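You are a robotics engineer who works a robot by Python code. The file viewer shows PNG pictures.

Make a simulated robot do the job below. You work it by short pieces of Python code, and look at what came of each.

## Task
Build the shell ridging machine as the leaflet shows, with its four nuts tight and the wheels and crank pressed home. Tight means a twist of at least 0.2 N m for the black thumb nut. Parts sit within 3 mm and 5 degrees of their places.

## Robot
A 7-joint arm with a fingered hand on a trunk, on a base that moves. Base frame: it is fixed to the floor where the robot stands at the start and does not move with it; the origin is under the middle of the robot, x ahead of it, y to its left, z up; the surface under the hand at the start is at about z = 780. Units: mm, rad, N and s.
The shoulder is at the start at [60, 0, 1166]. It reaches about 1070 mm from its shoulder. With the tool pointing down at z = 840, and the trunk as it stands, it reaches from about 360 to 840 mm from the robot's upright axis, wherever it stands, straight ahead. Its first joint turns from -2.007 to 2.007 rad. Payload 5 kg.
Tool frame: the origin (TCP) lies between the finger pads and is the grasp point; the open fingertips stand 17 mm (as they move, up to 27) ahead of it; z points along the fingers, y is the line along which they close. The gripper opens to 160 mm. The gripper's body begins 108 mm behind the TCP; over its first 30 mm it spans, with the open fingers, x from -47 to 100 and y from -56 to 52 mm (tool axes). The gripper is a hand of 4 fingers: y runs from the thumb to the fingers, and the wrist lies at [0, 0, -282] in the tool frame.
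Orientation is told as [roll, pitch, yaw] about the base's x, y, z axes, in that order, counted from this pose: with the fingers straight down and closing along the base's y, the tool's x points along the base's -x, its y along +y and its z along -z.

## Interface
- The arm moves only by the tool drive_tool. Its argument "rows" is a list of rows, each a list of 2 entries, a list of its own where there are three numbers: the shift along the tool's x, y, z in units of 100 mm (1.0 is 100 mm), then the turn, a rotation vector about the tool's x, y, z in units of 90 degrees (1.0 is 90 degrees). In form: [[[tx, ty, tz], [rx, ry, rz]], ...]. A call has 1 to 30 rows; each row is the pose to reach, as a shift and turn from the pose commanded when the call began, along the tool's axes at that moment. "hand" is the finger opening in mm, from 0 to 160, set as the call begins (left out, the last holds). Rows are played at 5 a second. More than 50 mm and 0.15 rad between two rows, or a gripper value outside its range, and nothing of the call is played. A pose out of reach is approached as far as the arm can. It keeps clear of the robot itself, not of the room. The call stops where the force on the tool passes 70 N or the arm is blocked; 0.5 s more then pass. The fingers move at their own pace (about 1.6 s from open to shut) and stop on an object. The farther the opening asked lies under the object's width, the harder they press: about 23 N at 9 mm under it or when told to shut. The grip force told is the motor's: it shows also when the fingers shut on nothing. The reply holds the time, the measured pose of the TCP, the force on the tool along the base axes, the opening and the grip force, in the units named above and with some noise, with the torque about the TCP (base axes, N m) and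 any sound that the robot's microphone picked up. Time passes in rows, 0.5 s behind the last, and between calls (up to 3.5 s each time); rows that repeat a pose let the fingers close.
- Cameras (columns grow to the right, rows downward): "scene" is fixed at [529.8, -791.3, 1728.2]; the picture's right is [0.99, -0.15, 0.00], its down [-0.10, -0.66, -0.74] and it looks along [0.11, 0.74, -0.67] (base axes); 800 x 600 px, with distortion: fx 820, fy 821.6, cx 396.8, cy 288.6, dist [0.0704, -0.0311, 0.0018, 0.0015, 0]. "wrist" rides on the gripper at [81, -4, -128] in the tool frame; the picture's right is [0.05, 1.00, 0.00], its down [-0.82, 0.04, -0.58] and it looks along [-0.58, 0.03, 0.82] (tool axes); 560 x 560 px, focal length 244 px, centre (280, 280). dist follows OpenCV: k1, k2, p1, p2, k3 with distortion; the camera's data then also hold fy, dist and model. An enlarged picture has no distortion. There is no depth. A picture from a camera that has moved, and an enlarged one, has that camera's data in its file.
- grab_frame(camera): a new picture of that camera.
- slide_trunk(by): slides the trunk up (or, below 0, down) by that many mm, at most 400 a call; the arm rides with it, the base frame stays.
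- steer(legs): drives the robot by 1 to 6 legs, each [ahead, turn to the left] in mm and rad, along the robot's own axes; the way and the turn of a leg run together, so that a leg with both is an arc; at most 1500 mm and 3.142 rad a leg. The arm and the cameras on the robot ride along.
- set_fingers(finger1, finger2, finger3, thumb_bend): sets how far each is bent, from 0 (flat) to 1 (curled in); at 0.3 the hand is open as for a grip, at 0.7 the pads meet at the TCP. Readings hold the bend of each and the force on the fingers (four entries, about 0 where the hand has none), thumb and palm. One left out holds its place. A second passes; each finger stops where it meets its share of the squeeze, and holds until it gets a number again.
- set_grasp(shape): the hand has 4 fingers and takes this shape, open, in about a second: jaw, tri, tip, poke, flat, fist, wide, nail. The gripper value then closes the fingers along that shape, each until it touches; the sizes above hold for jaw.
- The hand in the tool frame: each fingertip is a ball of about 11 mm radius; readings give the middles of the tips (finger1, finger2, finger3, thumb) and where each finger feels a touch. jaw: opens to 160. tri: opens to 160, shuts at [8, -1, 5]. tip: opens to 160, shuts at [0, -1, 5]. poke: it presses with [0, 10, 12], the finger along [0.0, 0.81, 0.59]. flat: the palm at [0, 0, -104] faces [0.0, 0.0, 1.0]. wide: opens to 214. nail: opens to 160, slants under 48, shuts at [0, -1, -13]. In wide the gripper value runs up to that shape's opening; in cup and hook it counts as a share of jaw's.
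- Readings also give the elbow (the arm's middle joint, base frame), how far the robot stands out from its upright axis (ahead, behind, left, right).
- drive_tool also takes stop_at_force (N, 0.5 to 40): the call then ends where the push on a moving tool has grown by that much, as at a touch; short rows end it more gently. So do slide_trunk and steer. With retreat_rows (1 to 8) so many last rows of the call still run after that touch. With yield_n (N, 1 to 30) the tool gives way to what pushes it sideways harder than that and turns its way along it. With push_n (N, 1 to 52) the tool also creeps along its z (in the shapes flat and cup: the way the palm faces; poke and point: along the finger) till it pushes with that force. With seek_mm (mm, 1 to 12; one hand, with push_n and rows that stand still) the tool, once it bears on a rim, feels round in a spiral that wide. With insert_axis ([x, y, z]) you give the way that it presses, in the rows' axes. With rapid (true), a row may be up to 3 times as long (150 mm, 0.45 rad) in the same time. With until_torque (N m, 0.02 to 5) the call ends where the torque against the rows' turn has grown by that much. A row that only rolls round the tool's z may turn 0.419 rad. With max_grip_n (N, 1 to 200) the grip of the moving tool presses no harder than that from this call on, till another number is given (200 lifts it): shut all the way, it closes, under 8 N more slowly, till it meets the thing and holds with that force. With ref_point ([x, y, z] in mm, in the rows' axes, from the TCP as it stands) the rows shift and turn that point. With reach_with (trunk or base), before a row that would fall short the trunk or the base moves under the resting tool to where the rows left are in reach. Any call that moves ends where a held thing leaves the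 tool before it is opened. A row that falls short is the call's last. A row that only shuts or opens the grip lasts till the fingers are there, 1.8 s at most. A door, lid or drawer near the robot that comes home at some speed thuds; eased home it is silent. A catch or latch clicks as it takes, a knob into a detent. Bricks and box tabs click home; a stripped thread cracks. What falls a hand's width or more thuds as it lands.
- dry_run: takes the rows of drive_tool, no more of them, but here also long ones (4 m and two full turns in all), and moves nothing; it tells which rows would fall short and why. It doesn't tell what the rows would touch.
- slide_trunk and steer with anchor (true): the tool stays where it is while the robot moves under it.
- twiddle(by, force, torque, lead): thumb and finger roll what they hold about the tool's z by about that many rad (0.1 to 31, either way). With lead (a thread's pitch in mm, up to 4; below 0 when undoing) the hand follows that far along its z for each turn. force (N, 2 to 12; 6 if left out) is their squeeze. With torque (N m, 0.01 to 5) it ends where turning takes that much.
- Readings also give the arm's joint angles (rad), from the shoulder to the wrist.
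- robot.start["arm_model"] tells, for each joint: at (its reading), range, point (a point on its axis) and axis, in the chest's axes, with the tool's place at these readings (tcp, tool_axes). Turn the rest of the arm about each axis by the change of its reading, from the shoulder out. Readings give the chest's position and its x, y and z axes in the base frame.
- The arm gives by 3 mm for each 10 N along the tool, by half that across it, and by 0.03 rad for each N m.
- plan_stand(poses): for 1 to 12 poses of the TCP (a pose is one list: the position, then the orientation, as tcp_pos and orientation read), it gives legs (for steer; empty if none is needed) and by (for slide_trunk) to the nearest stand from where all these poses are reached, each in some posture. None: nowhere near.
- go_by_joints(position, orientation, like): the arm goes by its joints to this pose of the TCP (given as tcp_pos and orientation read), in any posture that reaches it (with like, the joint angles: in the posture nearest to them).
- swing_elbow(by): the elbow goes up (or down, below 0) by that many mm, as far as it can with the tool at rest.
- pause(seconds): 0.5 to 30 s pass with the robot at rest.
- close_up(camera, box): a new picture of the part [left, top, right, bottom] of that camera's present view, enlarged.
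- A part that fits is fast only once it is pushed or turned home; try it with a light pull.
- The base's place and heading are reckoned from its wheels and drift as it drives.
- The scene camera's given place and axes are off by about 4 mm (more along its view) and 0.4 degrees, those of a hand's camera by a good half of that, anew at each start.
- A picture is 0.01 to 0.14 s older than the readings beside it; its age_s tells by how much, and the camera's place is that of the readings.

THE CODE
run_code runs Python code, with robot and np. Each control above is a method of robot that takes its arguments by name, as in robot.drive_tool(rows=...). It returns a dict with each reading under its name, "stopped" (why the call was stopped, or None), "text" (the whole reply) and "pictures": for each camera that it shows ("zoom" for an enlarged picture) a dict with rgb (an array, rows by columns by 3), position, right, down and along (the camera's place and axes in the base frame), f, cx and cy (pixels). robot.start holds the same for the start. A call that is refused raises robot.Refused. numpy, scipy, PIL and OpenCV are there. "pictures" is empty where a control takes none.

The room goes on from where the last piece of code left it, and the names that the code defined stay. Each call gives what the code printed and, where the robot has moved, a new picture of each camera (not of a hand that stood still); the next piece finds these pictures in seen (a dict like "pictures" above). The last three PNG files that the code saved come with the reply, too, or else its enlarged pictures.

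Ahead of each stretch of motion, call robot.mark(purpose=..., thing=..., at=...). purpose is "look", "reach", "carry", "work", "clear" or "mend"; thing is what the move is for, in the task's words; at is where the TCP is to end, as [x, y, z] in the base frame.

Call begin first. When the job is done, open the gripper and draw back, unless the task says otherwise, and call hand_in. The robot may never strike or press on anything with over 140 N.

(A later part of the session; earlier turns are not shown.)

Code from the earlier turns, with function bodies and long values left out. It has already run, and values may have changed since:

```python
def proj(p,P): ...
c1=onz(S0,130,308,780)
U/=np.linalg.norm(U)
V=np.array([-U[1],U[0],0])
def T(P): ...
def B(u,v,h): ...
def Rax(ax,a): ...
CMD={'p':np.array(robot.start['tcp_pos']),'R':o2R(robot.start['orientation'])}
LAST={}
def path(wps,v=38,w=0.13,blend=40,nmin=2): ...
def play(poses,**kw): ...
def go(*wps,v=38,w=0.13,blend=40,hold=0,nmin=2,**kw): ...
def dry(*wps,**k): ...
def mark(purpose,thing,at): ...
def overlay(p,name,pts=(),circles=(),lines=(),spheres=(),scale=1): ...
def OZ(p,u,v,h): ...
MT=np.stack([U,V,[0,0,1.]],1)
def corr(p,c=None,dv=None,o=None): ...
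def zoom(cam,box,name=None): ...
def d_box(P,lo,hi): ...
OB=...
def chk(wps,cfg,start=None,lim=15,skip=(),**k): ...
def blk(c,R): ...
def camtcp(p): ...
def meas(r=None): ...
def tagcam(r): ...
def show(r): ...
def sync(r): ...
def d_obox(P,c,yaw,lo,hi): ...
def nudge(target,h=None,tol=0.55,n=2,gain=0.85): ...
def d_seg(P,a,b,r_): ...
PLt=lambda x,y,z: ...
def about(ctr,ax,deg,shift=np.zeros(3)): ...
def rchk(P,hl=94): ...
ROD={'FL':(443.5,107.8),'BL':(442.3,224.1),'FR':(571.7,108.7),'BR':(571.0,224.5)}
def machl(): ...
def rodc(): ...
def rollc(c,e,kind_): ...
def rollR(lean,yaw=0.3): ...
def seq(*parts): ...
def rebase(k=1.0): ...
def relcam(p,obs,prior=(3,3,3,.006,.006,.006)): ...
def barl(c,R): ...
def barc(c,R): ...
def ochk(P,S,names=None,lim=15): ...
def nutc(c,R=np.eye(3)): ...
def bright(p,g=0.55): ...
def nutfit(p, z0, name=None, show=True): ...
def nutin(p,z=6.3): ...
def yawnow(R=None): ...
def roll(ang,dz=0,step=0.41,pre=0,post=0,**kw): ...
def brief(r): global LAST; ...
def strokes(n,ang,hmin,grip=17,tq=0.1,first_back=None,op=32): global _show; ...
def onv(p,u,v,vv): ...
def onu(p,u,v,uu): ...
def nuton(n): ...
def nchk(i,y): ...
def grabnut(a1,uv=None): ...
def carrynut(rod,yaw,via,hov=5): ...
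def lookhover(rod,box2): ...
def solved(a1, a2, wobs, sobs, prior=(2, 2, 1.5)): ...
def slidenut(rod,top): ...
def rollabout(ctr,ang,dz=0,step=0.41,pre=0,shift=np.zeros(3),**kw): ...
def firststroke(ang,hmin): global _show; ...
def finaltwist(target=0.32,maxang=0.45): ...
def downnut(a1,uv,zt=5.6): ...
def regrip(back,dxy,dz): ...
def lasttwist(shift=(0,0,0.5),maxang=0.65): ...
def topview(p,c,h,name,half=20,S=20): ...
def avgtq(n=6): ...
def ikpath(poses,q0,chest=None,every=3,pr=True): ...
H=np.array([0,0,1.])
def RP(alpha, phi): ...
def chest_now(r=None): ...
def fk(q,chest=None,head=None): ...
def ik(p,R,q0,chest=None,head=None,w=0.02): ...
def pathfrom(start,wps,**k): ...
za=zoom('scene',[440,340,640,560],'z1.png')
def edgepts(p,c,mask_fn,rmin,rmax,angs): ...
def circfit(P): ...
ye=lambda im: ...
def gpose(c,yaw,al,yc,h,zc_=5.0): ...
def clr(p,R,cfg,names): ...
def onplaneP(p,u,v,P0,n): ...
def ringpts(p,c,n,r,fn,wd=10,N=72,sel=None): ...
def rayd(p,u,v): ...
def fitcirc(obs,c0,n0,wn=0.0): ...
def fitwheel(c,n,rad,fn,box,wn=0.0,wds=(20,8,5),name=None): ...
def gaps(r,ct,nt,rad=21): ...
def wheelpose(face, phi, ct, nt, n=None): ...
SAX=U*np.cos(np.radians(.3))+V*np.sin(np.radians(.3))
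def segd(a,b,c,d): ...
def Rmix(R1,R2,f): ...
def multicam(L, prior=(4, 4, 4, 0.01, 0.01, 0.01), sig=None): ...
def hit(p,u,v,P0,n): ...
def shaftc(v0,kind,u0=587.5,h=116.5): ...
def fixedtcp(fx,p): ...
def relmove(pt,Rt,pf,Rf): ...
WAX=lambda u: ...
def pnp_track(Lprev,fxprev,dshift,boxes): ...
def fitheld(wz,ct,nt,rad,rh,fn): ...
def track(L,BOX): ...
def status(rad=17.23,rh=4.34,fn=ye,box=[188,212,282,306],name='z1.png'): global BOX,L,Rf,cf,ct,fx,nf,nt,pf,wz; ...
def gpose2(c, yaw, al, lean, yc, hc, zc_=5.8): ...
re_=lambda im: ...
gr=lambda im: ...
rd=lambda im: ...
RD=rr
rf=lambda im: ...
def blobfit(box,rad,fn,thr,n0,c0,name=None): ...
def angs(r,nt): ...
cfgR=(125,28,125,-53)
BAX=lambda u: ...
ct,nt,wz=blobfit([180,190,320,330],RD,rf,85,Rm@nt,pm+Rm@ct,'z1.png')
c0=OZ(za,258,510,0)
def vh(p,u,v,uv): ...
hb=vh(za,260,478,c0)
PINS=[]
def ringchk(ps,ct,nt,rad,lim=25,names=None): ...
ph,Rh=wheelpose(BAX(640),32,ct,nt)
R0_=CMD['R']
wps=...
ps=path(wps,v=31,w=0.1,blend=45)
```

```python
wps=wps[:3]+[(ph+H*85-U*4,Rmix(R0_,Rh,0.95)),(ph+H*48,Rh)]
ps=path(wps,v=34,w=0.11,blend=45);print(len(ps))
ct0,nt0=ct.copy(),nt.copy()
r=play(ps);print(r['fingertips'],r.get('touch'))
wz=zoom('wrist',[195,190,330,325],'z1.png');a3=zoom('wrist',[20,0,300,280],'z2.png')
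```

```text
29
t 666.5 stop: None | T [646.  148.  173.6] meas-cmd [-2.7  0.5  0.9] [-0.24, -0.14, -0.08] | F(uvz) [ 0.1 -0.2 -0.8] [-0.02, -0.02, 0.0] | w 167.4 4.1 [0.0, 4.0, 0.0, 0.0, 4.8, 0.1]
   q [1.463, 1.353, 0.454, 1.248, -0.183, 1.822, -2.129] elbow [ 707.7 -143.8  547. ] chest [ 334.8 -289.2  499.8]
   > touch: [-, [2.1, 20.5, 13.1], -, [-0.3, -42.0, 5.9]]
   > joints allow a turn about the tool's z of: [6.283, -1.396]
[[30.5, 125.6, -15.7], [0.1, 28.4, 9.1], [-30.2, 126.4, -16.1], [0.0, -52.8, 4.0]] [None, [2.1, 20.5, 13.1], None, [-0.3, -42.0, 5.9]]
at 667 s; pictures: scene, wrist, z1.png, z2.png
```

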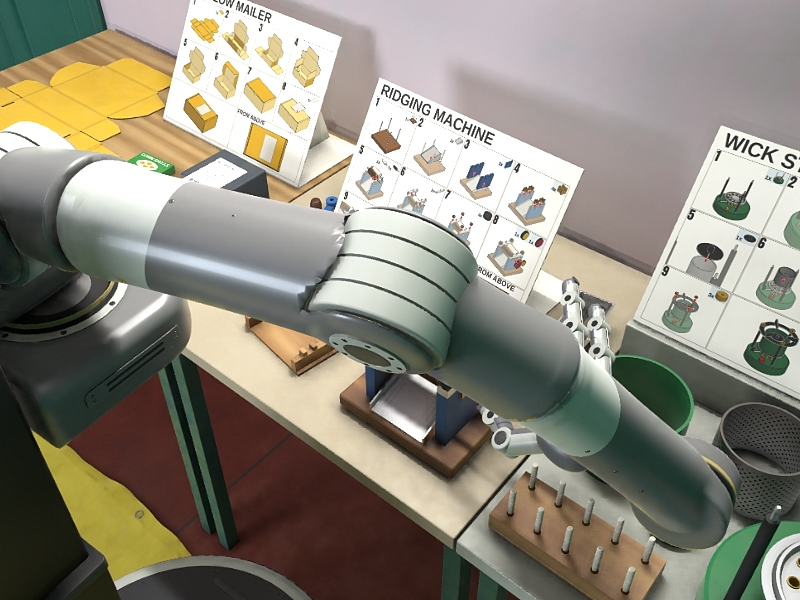

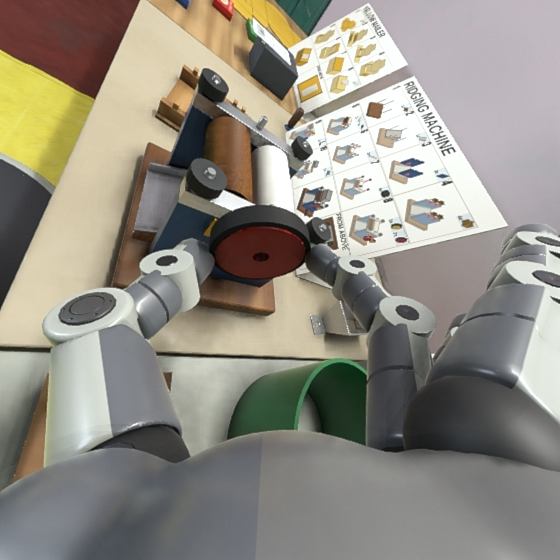

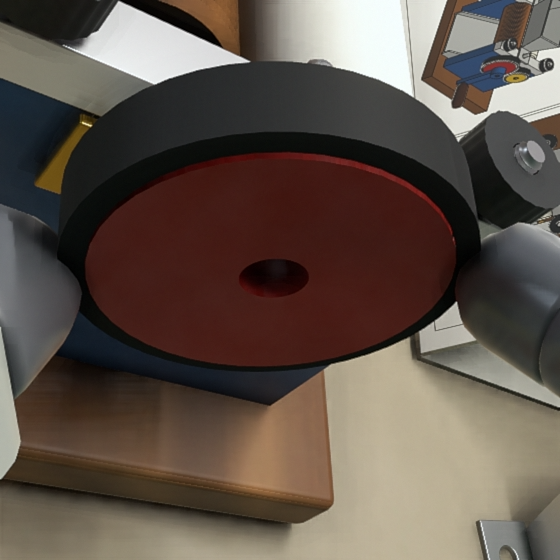

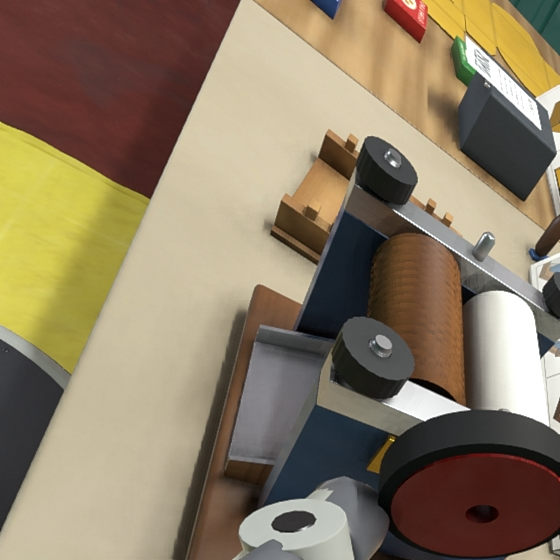

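```python
rr_=lambda im:im[...,0]-0.5*(im[...,1]+im[...,2])
def fitheld2(wz,ct,nt,rad,rt,fn,name=None,din=13.1):
    pm,Rm=camtcp(wz);c,n=pm+Rm@ct,Rm@nt;cx,cy=np.ravel(proj(corr(wz),c))
    for wd in (9,5,4):
        E1=ringpts(wz,c,n,rad,fn,wd,N=90,sel=lambda x:x[1]>cy-20)
        cyi=np.ravel(proj(corr(wz),c-n*din))[1]
        E2=ringpts(wz,c-n*din,n,rt,gr,wd,N=90,sel=lambda x:x[1]<cyi-45)
        c,n,e=fitcirc([(wz,E1,rad,0),(wz,E2,rt,-din)],c,n,0)
    print('held',((c-pm)@Rm).round(2).tolist(),(n@Rm).round(3).tolist(),round(e,3))
    if name:
        w2=dict(wz);w2['rgb']=np.clip(255*(np.asarray(wz['rgb'])/255.)**0.6,0,255);overlay(w2,name,circles=[(c,n,rad),(c,n,5.35),(c-n,n,rt),(c-n*din,n,rt)])
    return (c-pm)@Rm,n@Rm
ct,nt=fitheld2(wz,ct0,nt0,RD,32,rr_,'z1.png');print('shift',(ct-ct0).round(2).tolist(),(nt-nt0).round(3).tolist())
b1=zoom('wrist',[180,60,340,220],'z2.png')
```

```text
held [1.49, -10.79, 8.02] [-0.447, 0.109, -0.888] 0.048
shift [0.07, 0.1, 0.03] [0.017, 0.009, -0.008]
at 667 s; pictures: z1.png, z2.png
```

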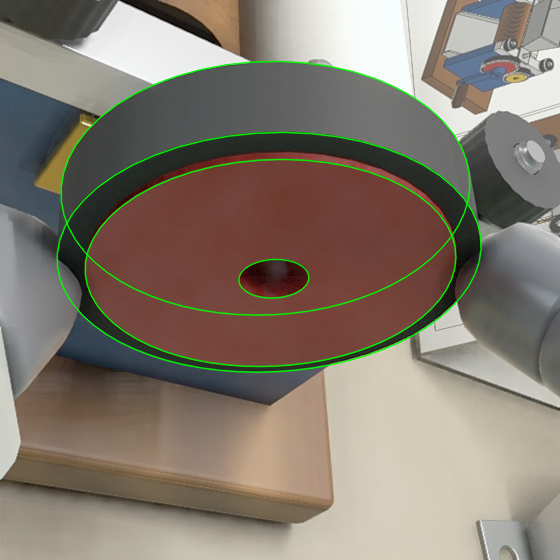

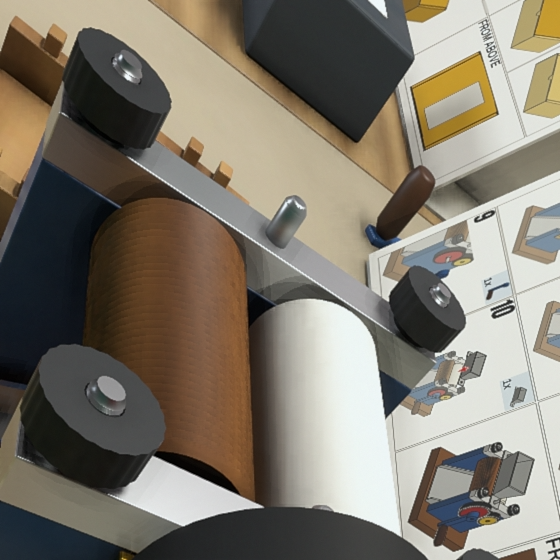

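```python
L=[(b1,B(*ROD['FL'],157),132,61),(b1,B(*ROD['FR'],157),111,388),(b1,B(*ROD['BL'],157),445,291),(wz,B(*ROD['BR'],157),536,151),(wz,B(580.0,236.5,24.5),271,405)]
fx=multicam(L,sig=[.4,.3,.4,.3,1.0])
pf,Rf=fixedtcp(fx,wz);cf,nf=pf+Rf@ct,Rf@nt
print('face',T(cf).round(2),'n',(nf@MT).round(3).tolist(),'tcp',T(pf).round(1))
pt,Rt=wheelpose(BAX(638.3),31,ct,nt)
print({k:v for k,v in clr(pt,Rt,cfgR,list(OB)).items() if v[0]<20})
tgt=relmove(pt,Rt,pf,Rf);print(T(tgt[0]),T(CMD['p']))
if abs(T(tgt[0])[0]-T(CMD['p'])[0])<5:
    r=go(tgt,v=11,hold=1,stop_at_force=None) if False else go(tgt,v=11,hold=1)
    a3=zoom('wrist',[130,0,350,220],'z1.png');wz=zoom('wrist',[195,190,330,325],'z2.png');a2=zoom('wrist',[270,90,410,250],'z3.png')
```

```text
cam shift [2.05, 0.34, 0.02] [-0.21, 0.31, 0.02] res/sig [0.1 0.3 0.4 0.5 0.8]
face [638.7 141.1 166.1] n [1.0, 0.001, 0.018] tcp [647.5 147.9 173.8]
{'wick': (11.0, 'thumb'), 'srod': (8.9, 'wrist')}
[648.4 147.  123.3] [648.7 147.4 172.7]
t 668.2 stop: None | T [646.6 146.2 123.4] meas-cmd [-1.9 -0.8  0.2] [-0.02, 0.08, -0.24] | F(uvz) [ 0.4  0.5 -0.7] [0.01, 0.03, -0.01] | w 167.4 4.2 [0.0, 4.2, 0.0, 0.1, 4.8, 0.0]
   q [1.44, 1.48, 0.438, 1.129, -0.218, 1.852, -2.159] elbow [ 707.4 -134.7  498.4] chest [ 334.9 -289.1  499.7]
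   > touch: [-, [1.9, 20.1, 12.3], -, [0.7, -41.9, 6.3]]
   > joints allow a turn about the tool's z of: [6.283, -1.222]
at 668 s; pictures: scene, wrist, z1.png, z2.png, z3.png
```

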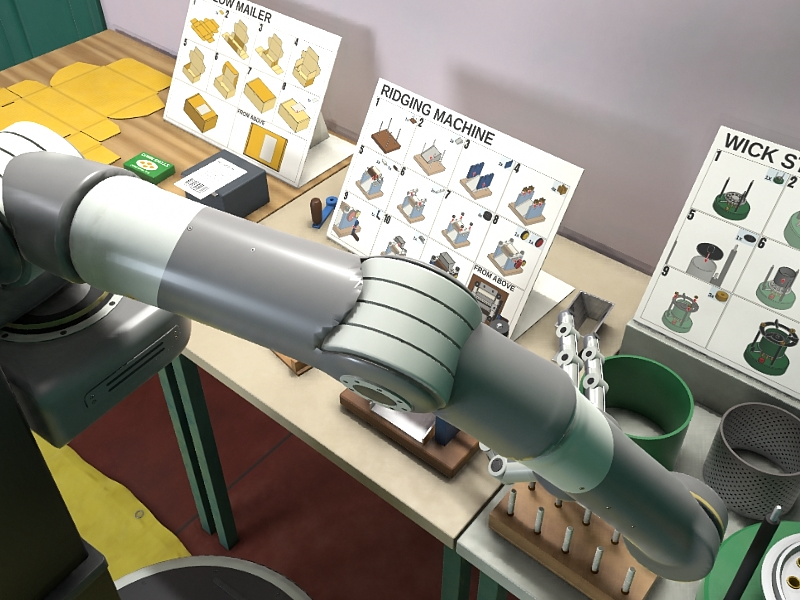

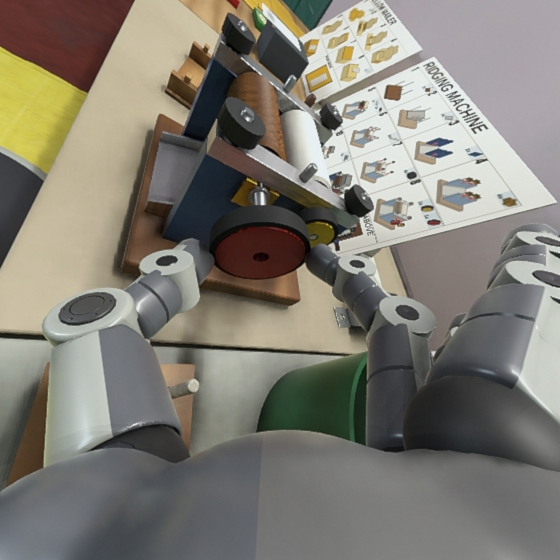

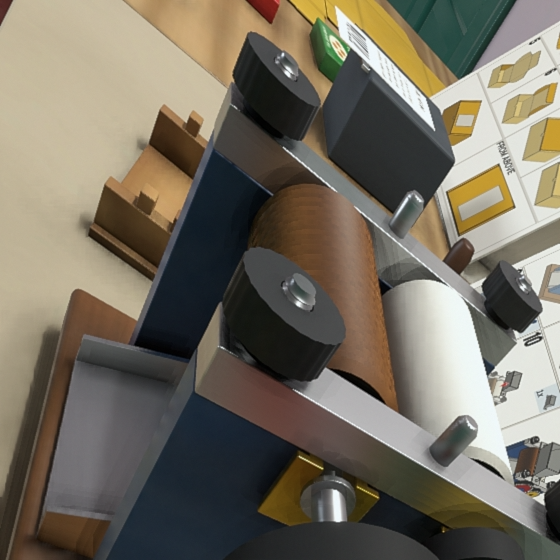

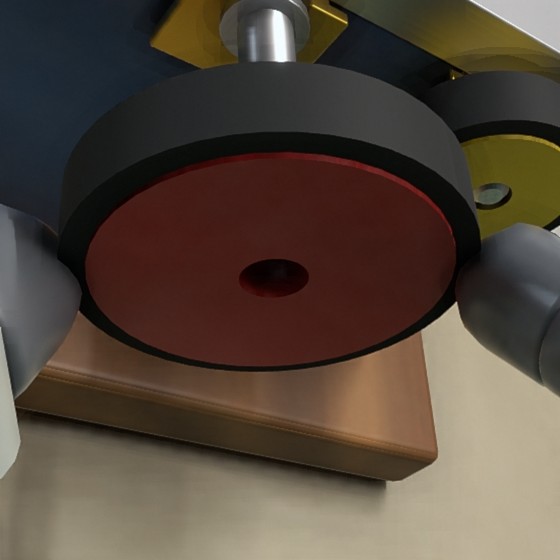

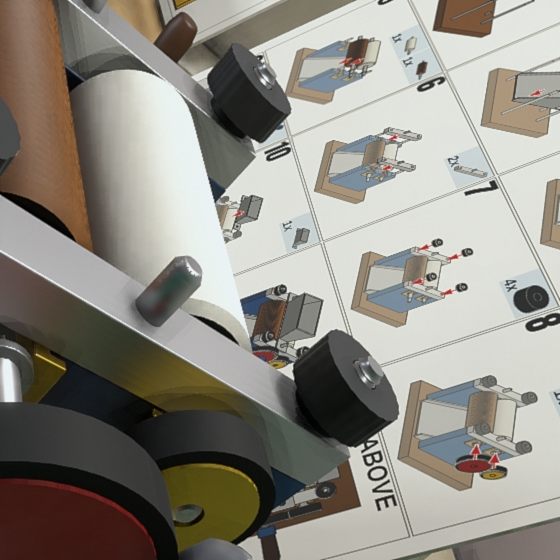

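```python
L=[(a3,B(*ROD['FL'],157),290,62),(a3,B(*ROD['FR'],157),303,284),(a2,B(*ROD['BL'],157),268,71),(a2,B(*ROD['BR'],157),374,370),(a2,B(571.4,166.6,151.3),191,267),(wz,B(583.4,126.3,100.8),150,44),(a3,B(580.7,96.8,124.5),194,391)]
SIG=[.4,.3,.4,.3,.8,.4,.6]
fx=multicam(L,sig=SIG)
ct,nt=fitheld2(wz,ct,nt,RD,32,rr_)
pf,Rf=fixedtcp(fx,wz);cf,nf=pf+Rf@ct,Rf@nt
print('face',T(cf).round(2),'n',(nf@MT).round(3).tolist(),'inner',T(cf-nf*14.3).round(2),'tcp',T(pf).round(1))
print('white tip',hit(fx(wz),492,194,B(0,0,116.9),H).round(1),'brown collar',hit(fx(a3),329,496,B(0,0,116.9),H).round(1))
zz=zoom('wrist',[215,165,305,255]);overlay(fx(zz),'z1.png',circles=[(BAX(586),SAX,8),(BAX(586),SAX,5),(BAX(601),SAX,5),(BAX(615.5),SAX,4),(cf-nf*14.3,nf,5.35)],scale=1.4)
```

```text
cam shift [1.38, 0.36, -0.17] [0.03, 0.23, 0.03] res/sig [0.9 0.4 1.4 1.4 1.2 0.6 0.6]
held [1.59, -10.73, 7.87] [-0.447, 0.111, -0.888] 0.045
face [638.6 139.7 116.3] n [1.0, 0.004, -0.002] inner [624.3 139.6 116.4] tcp [647.5 146.6 123.6]
white tip [600.6 194.1 116.9] brown collar [583.  141.1 116.9]
at 668 s; pictures: z1.png
```

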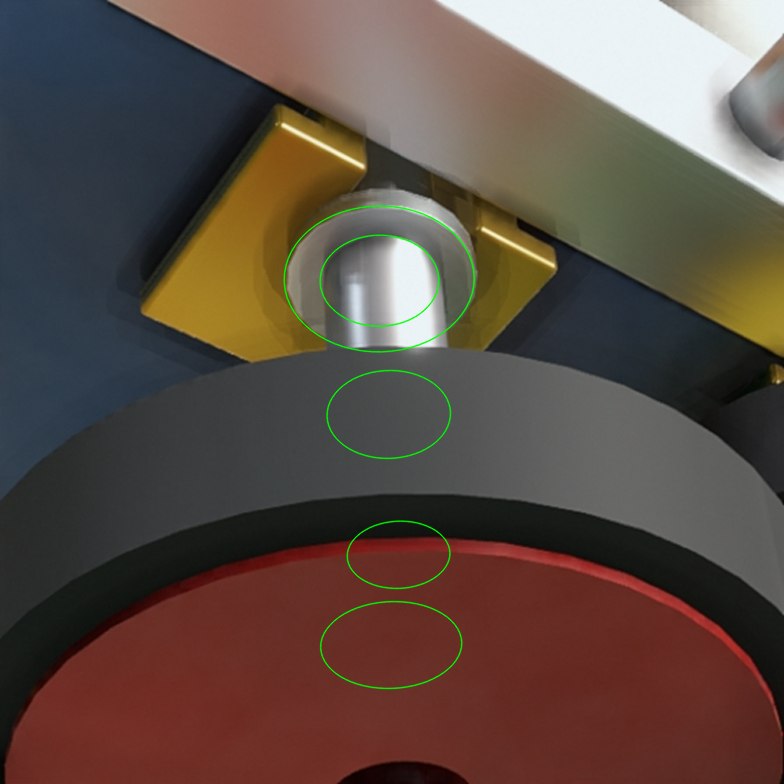

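```python
mark('work','red wheel',CMD['p']-SAX*39)
t1=relmove(*wheelpose(BAX(634.5),33,ct,nt),pf,Rf);t2=relmove(*wheelpose(BAX(619),39,ct,nt),pf,Rf)
r=go(t1,t2,v=2.2,w=0.02,blend=2,stop_at_force=4,hold=1);print(r['fingertips'],r.get('touch'))
a3=zoom('wrist',[130,20,350,240],'z1.png');wz=zoom('wrist',[195,190,330,325],'z2.png');a2=zoom('wrist',[270,110,410,270],'z3.png')
```

```text
t 670.8 stop: None | T [626.3 146.2 125.3] meas-cmd [-2.5 -0.5  0.7] [-0.22, 0.17, 0.07] | F(uvz) [1.  0.4 0. ] [0.03, 0.0, 0.01] | w 167.4 4.3 [0.0, 4.0, 0.0, 0.0, 4.7, 0.1]
   q [1.487, 1.485, 0.483, 1.206, -0.195, 1.792, -2.255] elbow [ 712.2 -149.9  494.9] chest [ 335.  -289.2  499.7]
   > touch: [-, [2.8, 19.7, 13.0], -, [0.1, -42.1, 6.0]]
   > joints allow a turn about the tool's z of: [6.283, -1.222]
[[30.5, 125.6, -15.7], [0.1, 28.4, 9.1], [-30.2, 126.4, -16.1], [0.0, -52.8, 4.0]] [None, [2.8, 19.7, 13.0], None, [0.1, -42.1, 6.0]]
at 671 s; pictures: scene, wrist, z1.png, z2.png, z3.png
```

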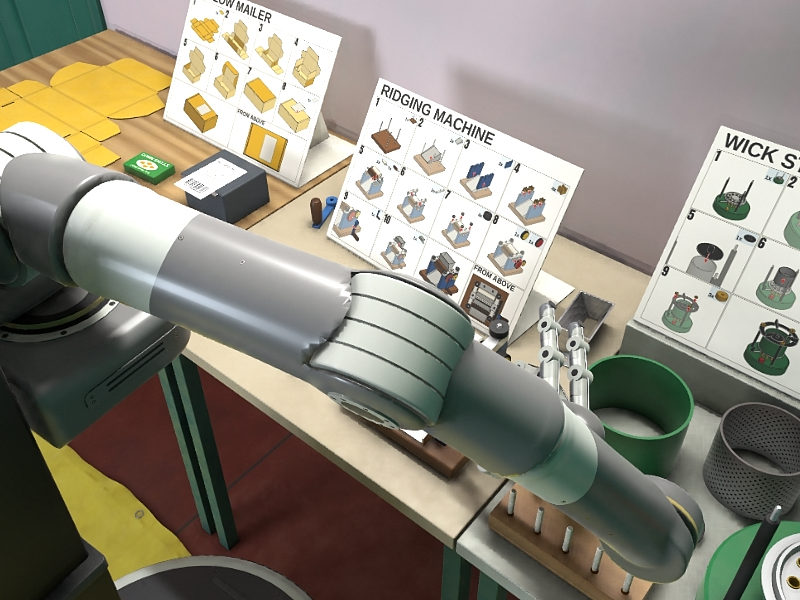

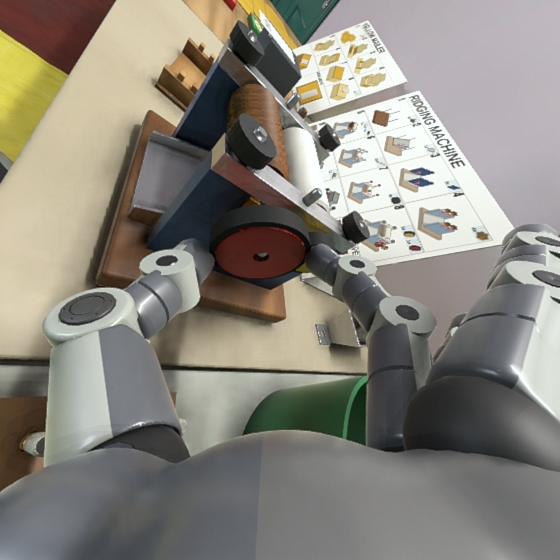

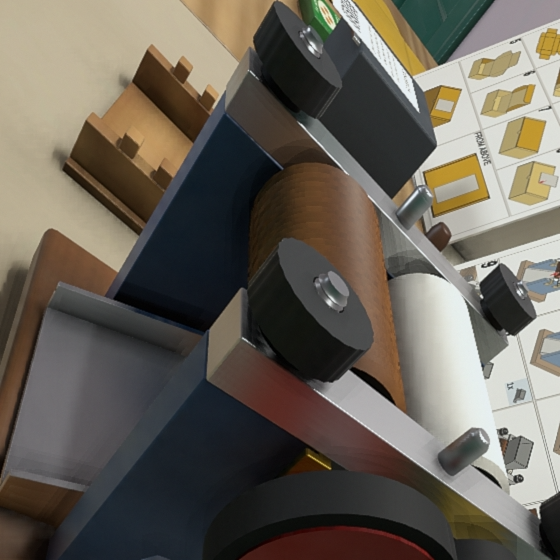

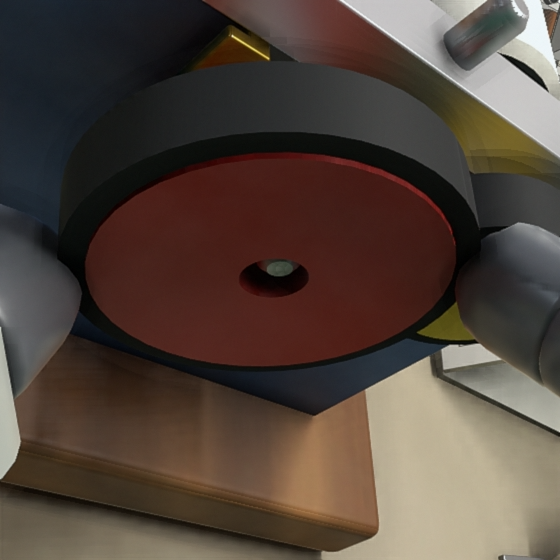

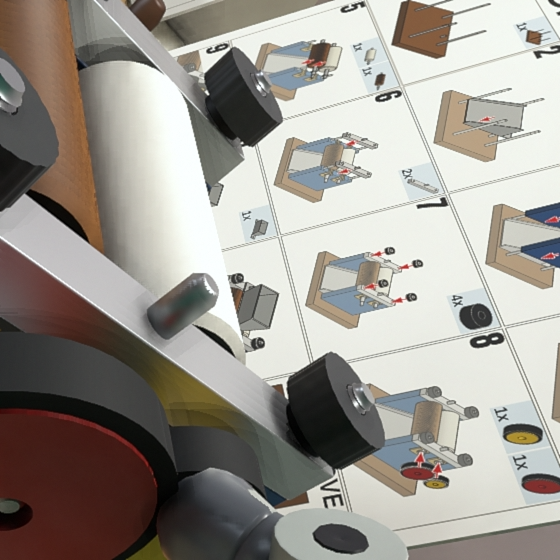

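```python
L=[(a3,B(*ROD['FL'],157),315,39),(a3,B(*ROD['FR'],157),339,285),(a2,B(*ROD['BL'],157),265,81),(a2,B(*ROD['BR'],157),365,395),(a2,B(571.4,166.6,151.3),209,285),(a3,B(580.7,96.8,124.5),207,381),(wz,B(580.0,236.5,24.5),315,414)]
SIG=[.4,.3,.4,.3,.8,.6,1.0]
fx=multicam(L,sig=SIG)
ct,nt=fitheld2(wz,ct,nt,RD,32,rr_)
pf,Rf=fixedtcp(fx,wz);cf,nf=pf+Rf@ct,Rf@nt
print('face',T(cf).round(2),'n',(nf@MT).round(3).tolist(),'inner',T(cf-nf*14.3).round(2),'tcp',T(pf).round(1))
zz=zoom('wrist',[245,240,277,272]);w2=dict(fx(zz));w2['rgb']=np.clip(255*(np.asarray(zz['rgb'])/255.)**0.6,0,255)
overlay(w2,'z1.png',circles=[(BAX(617),SAX,2.3),(cf,nf,5.35)])
```

```text
cam shift [2.95, -1.29, -0.91] [0.1, 0.19, 0.01] res/sig [0.7 0.4 0.4 0.7 1.4 0.2 1.4]
held [1.59, -10.77, 7.96] [-0.446, 0.11, -0.888] 0.087
face [620.  139.1 116.7] n [1.0, 0.008, 0.0] inner [605.7 139.  116.7] tcp [628.9 145.1 124.8]
at 671 s; pictures: z1.png
```

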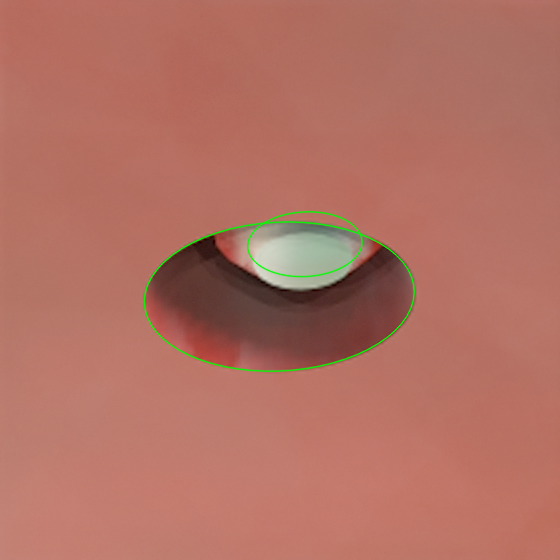

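```python
t1=relmove(*wheelpose(BAX(618),40,ct,nt),pf,Rf);t2=relmove(*wheelpose(BAX(601.5)+V*0.7,44,ct,nt),pf,Rf)
r=go(t1,t2,v=1.7,w=0.02,blend=1,stop_at_force=4.5,hold=1);print(r['fingertips'],r.get('touch'))
a3=zoom('wrist',[130,30,350,250],'z1.png');wz=zoom('wrist',[195,190,330,325],'z2.png');a2=zoom('wrist',[270,120,410,280],'z3.png')
```

```text
t 673.5 stop: stopped in row 11: the force on the tool changed by as much as was asked; the commanded pose now lies on the row's line, as far along as the tool got | T [617.7 146.7 126.5] meas-cmd [0. 0. 0.] [0.0, 0.0, 0.0] | F(uvz) [ 1.2 -2.1  0.7] [-0.03, -0.0, 0.0] | w 169.0 5.6 [0.0, 4.4, 0.1, 0.1, 6.0, 0.0]
   q [1.515, 1.489, 0.506, 1.251, -0.171, 1.751, -2.295] elbow [ 713.2 -157.5  492.3] chest [ 335.1 -289.6  499.7]
   > touch: [-, [0.8, 18.5, 11.9], -, [0.4, -44.6, 6.3]]
   > joints allow a turn about the tool's z of: [6.283, -1.222]
[[30.5, 125.6, -15.7], [-0.1, 26.8, 10.1], [-30.2, 126.4, -16.1], [-0.6, -53.5, 3.8]] [None, [0.8, 18.5, 11.9], None, [0.4, -44.6, 6.3]]
at 674 s; pictures: scene, wrist, z1.png, z2.png, z3.png
```

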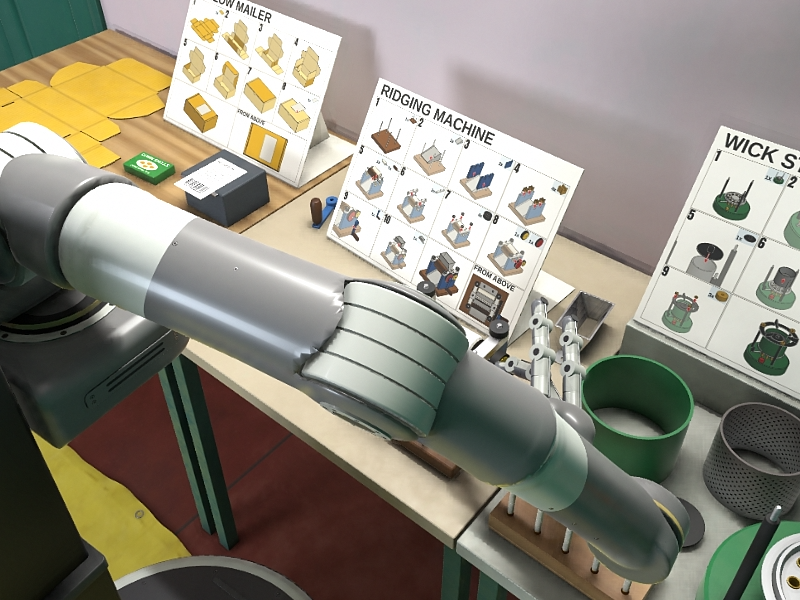

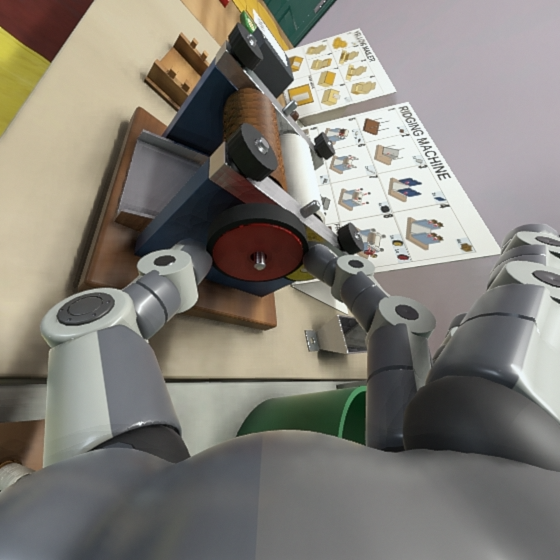

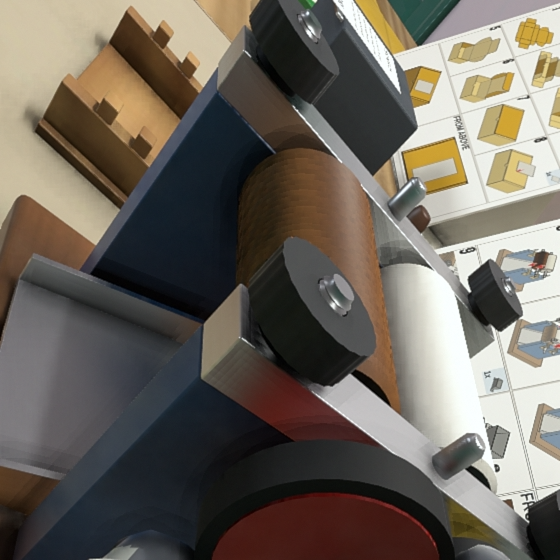

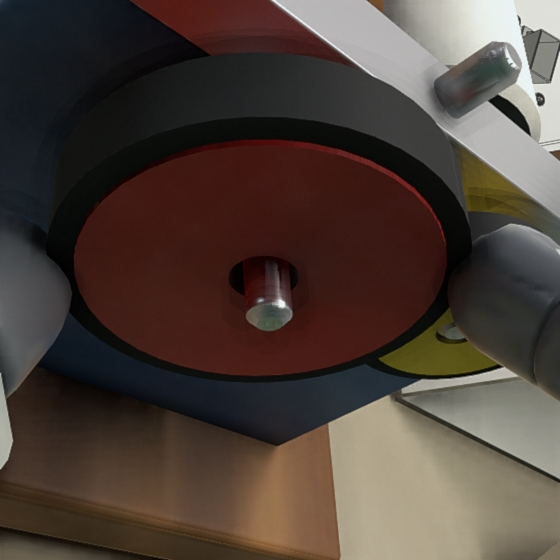

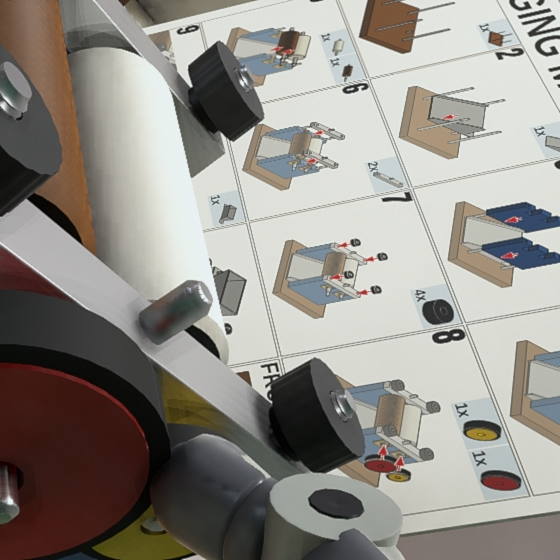

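```python
L=[(a3,B(*ROD['FL'],157),313,25),(a3,B(*ROD['FR'],157),343,290),(a2,B(*ROD['BL'],157),246,79),(a2,B(*ROD['BR'],157),348,405),(a2,B(571.4,166.6,151.3),203,296),(a3,B(580.7,96.8,124.5),201,377),(wz,B(580.0,236.5,24.5),278,445)]
fx=multicam(L,sig=SIG)
pm,Rm=camtcp(wz)
E=np.array([(75,260),(80,293),(110,335),(170,365),(250,377),(330,370),(400,340),(437,297),(446,260)],float)
Ei=np.array([(90,122),(150,76),(210,57),(270,53),(330,60),(390,84),(440,130)],float)
c,n,e=fitcirc([(wz,E,RD,0),(wz,Ei,32,-13.1)],pm+Rm@ct,Rm@nt,0)
ct,nt=fitheld2(wz,(c-pm)@Rm,n@Rm,RD,32,rr_,'z1.png')
pf,Rf=fixedtcp(fx,wz);cf,nf=pf+Rf@ct,Rf@nt
print('face',T(cf).round(2),'n',(nf@MT).round(3).tolist(),'inner',T(cf-nf*14.3).round(2),'tcp',T(pf).round(1),'tip',hit(fx(wz),268,321,B(0,0,116.9),H).round(1))
```

```text
cam shift [1.55, -0.62, -0.67] [0.19, 0.38, 0.03] res/sig [0.4 0.3 0.7 1.  1.3 1.2 2.2]
held [1.91, -12.28, 7.42] [-0.381, 0.093, -0.92] 0.111
face [609.8 139.6 117.5] n [0.997, -0.067, 0.033] inner [595.6 140.5 117. ] tcp [618.7 146.3 126.7] tip [616.9 140.5 116.9]
at 674 s; pictures: z1.png
```

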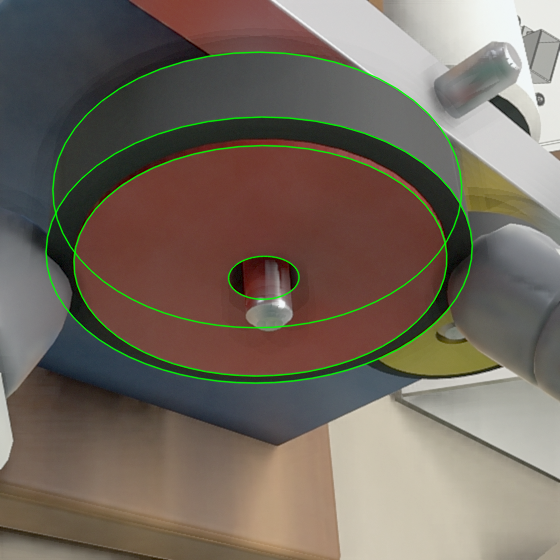

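```python
t1=relmove(*wheelpose(BAX(610.3)-V*1.3,44,ct,nt),pf,Rf);t2=relmove(*wheelpose(BAX(602)-V*0.9,45,ct,nt),pf,Rf)
print({k:v for k,v in clr(*t1,cfgR,list(OB)).items() if v[0]<16},{k:v for k,v in clr(*t2,cfgR,list(OB)).items() if v[0]<16})
r=go(t1,v=1.5,w=0.03,nmin=3)
r=go(t2,v=1.4,w=0.02,stop_at_force=5,hold=1);print(r['fingertips'],r.get('touch'))
a3=zoom('wrist',[130,30,350,250],'z1.png');wz=zoom('wrist',[195,190,330,325],'z2.png');a2=zoom('wrist',[270,120,410,280],'z3.png')
```

```text
{'wick': (10.5, 'palm'), 'yellow': (10.9, 'f2')} {'plateR': (8.3, 'thumb'), 'rodFR': (13.8, 'thumb'), 'wick': (9.8, 'palm'), 'yellow': (7.4, 'f2')}
t 674.7 stop: None | T [617.9 147.4 126.3] meas-cmd [-0.1  0.6  0.5] [0.4, -0.35, 0.16] | F(uvz) [ 2.6 -2.2  1.3] [-0.04, 0.02, -0.04] | w 166.9 6.0 [0.0, 5.6, 0.0, 0.0, 6.0, 0.0]
   q [1.478, 1.539, 0.517, 1.15, -0.272, 1.89, -2.358] elbow [ 709.3 -147.5  476.1] chest [ 335.1 -289.4  499.7]
   > touch: [-, [1.2, 20.1, 12.1], -, [0.4, -41.8, 5.8]]
   > joints allow a turn about the tool's z of: [6.283, -1.047]
t 676.2 stop: stopped in row 5: the force on the tool changed by as much as was asked; the commanded pose now lies on the row's line, as far along as the tool got | T [615.9 148.4 126.8] meas-cmd [0. 0. 0.] [0.0, 0.0, 0.0] | F(uvz) [ 0.5 -0.8  1.1] [-0.03, -0.0, 0.04] | w 169.2 5.3 [0.0, 4.9, 0.0, 0.0, 4.5, 0.0]
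   q [1.478, 1.545, 0.52, 1.147, -0.274, 1.895, -2.363] elbow [ 707.3 -148.5  473.9] chest [ 334.9 -289.4  499.7]
   > touch: [-, [0.5, 19.3, 9.8], -, [-0.2, -43.2, 6.6]]
   > joints allow a turn about the tool's z of: [6.283, -1.047]
[[30.5, 125.6, -15.7], [0.0, 27.3, 10.0], [-30.2, 126.4, -16.1], [-0.3, -54.3, 5.4]] [None, [0.5, 19.3, 9.8], None, [-0.2, -43.2, 6.6]]
at 676 s; pictures: scene, wrist, z1.png, z2.png, z3.png
```

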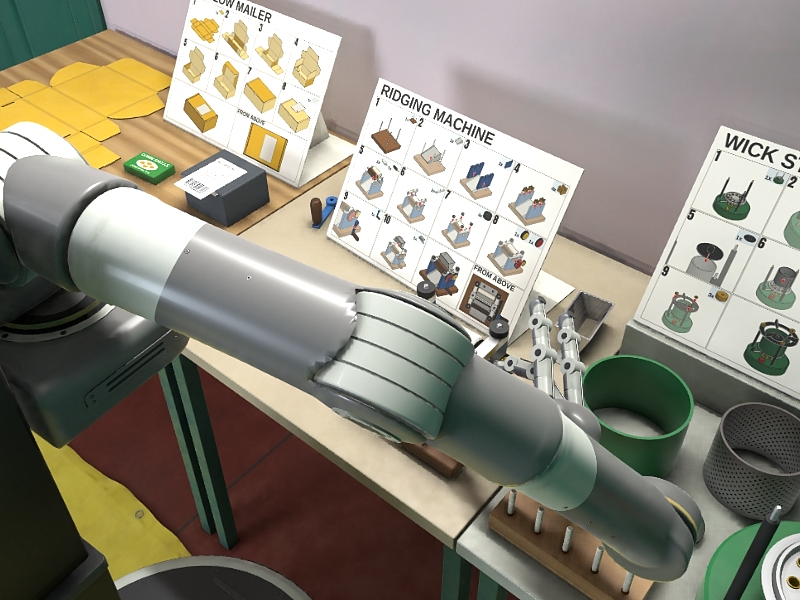

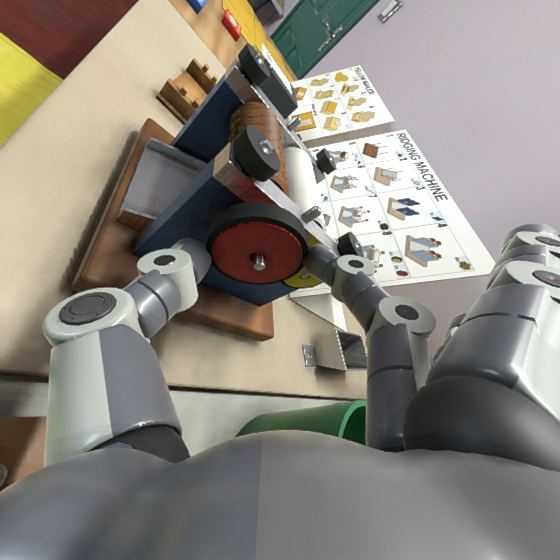

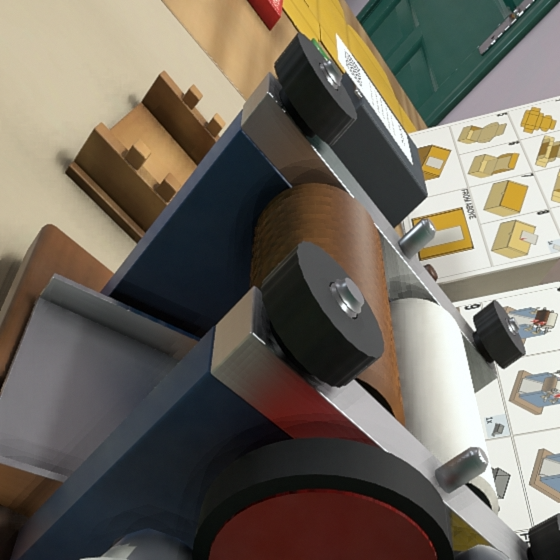

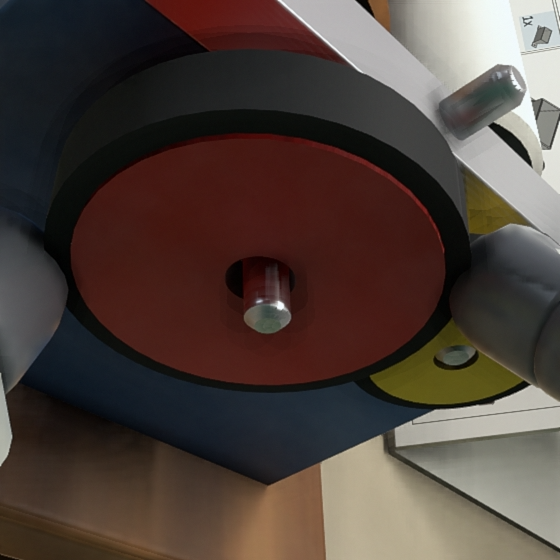

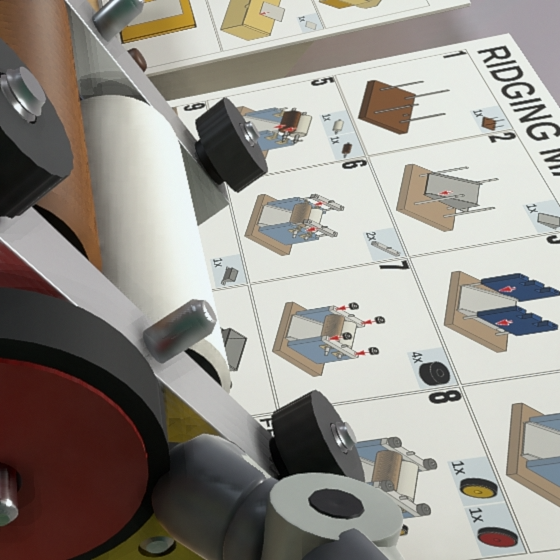

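```python
L=[(a3,B(*ROD['FL'],157),334,71),(a3,B(*ROD['FR'],157),352,293),(a2,B(*ROD['BL'],157),250,140),(a2,B(*ROD['BR'],157),348,435),(a2,B(571.4,166.6,151.3),206,313),(a3,B(580.7,96.8,124.5),212,375),(wz,B(580.0,236.5,24.5),269,485)]
fx=multicam(L,sig=SIG)
pm,Rm=camtcp(wz)
E=np.array([(72,250),(77,290),(110,340),(170,372),(250,385),(330,378),(400,345),(437,297),(444,260)],float)
Ei=np.array([(90,118),(150,73),(210,54),(270,50),(330,58),(390,84),(440,134)],float)
c,n,e=fitcirc([(wz,E,RD,0),(wz,Ei,32,-13.1)],pm+Rm@ct,Rm@nt,0)
ct,nt=fitheld2(wz,(c-pm)@Rm,n@Rm,RD,32,rr_)
pf,Rf=fixedtcp(fx,wz);cf,nf=pf+Rf@ct,Rf@nt
print('face',T(cf).round(2),'n',(nf@MT).round(3).tolist(),'inner',T(cf-nf*14.3).round(2),'tcp',T(pf).round(1),'tip',hit(fx(wz),267,323,B(0,0,116.9),H).round(1),'wtip',hit(fx(wz),458,355,B(0,0,116.9),H).round(1))
zz=zoom('wrist',[270,225,330,295]);w2=dict(fx(zz));w2['rgb']=np.clip(255*(np.asarray(zz['rgb'])/255.)**0.5,0,255)
overlay(w2,'z1.png',circles=[(WAX(600.4),SAX,17.23),(WAX(599.4),SAX,21),(cf-nf*13.1,nf,32),(cf-nf,nf,32)],scale=1.4)
```

```text
cam shift [2.38, -0.69, -2.22] [0.31, 0.58, 0.19] res/sig [2.5 1.5 4.  1.2 1.5 1.1 2.7]
held [2.1, -12.78, 6.43] [-0.334, 0.028, -0.942] 0.076
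face [609.4 139.9 116.8] n [0.997, -0.071, -0.014] inner [595.1 141.  117. ] tcp [617.2 147.9 126. ] tip [616.9 141.1 116.9] wtip [597.5 195.  116.9]
at 676 s; pictures: z1.png
```

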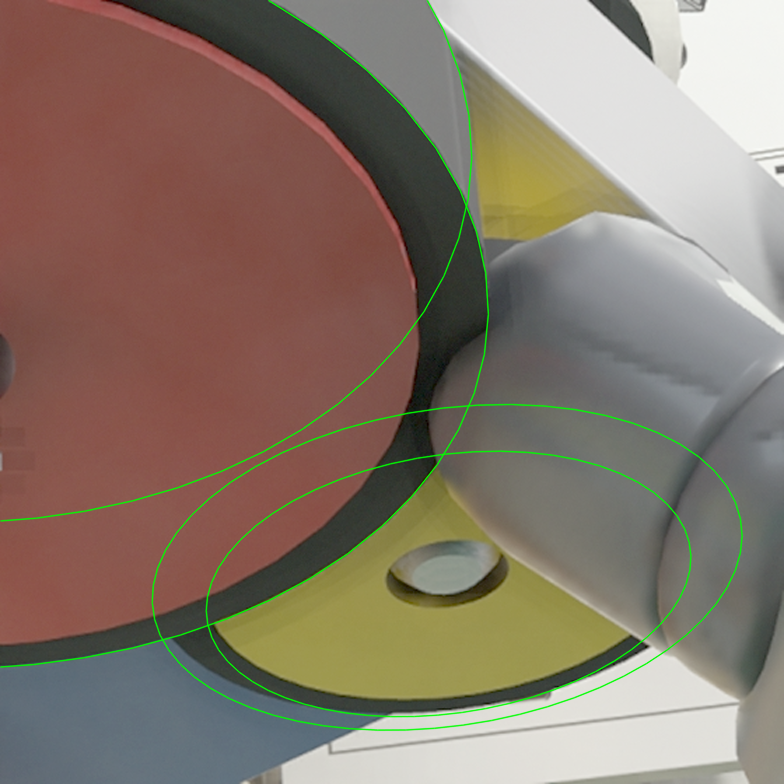

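```python
for phi in (38,41,44):
    print(phi,[{k:v for k,v in clr(*wheelpose(BAX(uf)-V*1.5,phi,ct,nt),cfgR,list(OB)).items() if v[0]<13} for uf in (613,606,598.5)])
```

```text
38 [{'wick': (5.8, 'palm'), 'yellow': (7.1, 'f2')}, {'wick': (5.8, 'palm'), 'yellow': (2.6, 'f2')}, {'plateR': (7.3, 'thumb'), 'rodFR': (12.6, 'thumb'), 'barR': (9.9, 'f2'), 'wick': (5.9, 'palm'), 'yellow': (0.9, 'f2')}]
41 [{'wick': (3.5, 'palm'), 'yellow': (8.6, 'f2')}, {'wick': (3.6, 'palm'), 'yellow': (4.5, 'f2')}, {'plateR': (7.3, 'thumb'), 'rodFR': (12.6, 'thumb'), 'barR': (10.1, 'f2'), 'wick': (3.6, 'palm'), 'yellow': (3.0, 'f2')}]
44 [{'wick': (1.5, 'palm'), 'yellow': (10.1, 'f2')}, {'wick': (1.5, 'palm'), 'yellow': (6.4, 'f2')}, {'plateR': (7.3, 'thumb'), 'rodFR': (12.7, 'thumb'), 'barR': (10.5, 'f2'), 'wick': (1.6, 'palm'), 'yellow': (5.2, 'f2')}]
at 676 s; pictures: none, as the robot has not moved
```

```python
mark('mend','red wheel',CMD['p']+SAX*3)
n1=Rax(H,np.radians(0.5))@SAX
t1=relmove(*wheelpose(BAX(612.8)-V*1.2,41,ct,nt,n1),pf,Rf)
r=go((CMD['p']+SAX*2.5,None),t1,v=1.5,w=0.025,blend=1,hold=2);print(r['fingertips'],r.get('touch'),(np.array(r['mean force'])@MT).round(1) if 'mean force' in r else '')
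a3=zoom('wrist',[130,30,350,250],'z1.png');wz=zoom('wrist',[195,190,330,325],'z2.png');a2=zoom('wrist',[270,120,410,280],'z3.png')
```

```text
t 678.5 stop: None | T [619.9 149.1 124.6] meas-cmd [ 1.4 -0.1 -1.5] [0.22, -0.32, 0.2] | F(uvz) [-0.4  0.5  0.4] [-0.01, -0.01, 0.02] | w 167.7 4.7 [0.0, 5.2, 0.0, 0.1, 4.7, 0.1]
   q [1.403, 1.548, 0.492, 1.058, -0.37, 2.002, -2.342] elbow [ 699.3 -118.3  469.7] chest [ 334.9 -289.2  499.7]
   > mean force: [0.43, 0.45, 0.44]
   > touch: [-, [0.0, 19.9, 9.8], -, [-0.1, -42.3, 4.9]]
   > joints allow a turn about the tool's z of: [6.283, -1.047]
[[30.5, 125.6, -15.7], [-0.2, 27.9, 9.4], [-30.2, 126.4, -16.1], [-0.4, -54.0, 3.4]] [None, [0.0, 19.9, 9.8], None, [-0.1, -42.3, 4.9]] [-0.1  0.6  0.4]
at 679 s; pictures: scene, wrist, z1.png, z2.png, z3.png
```

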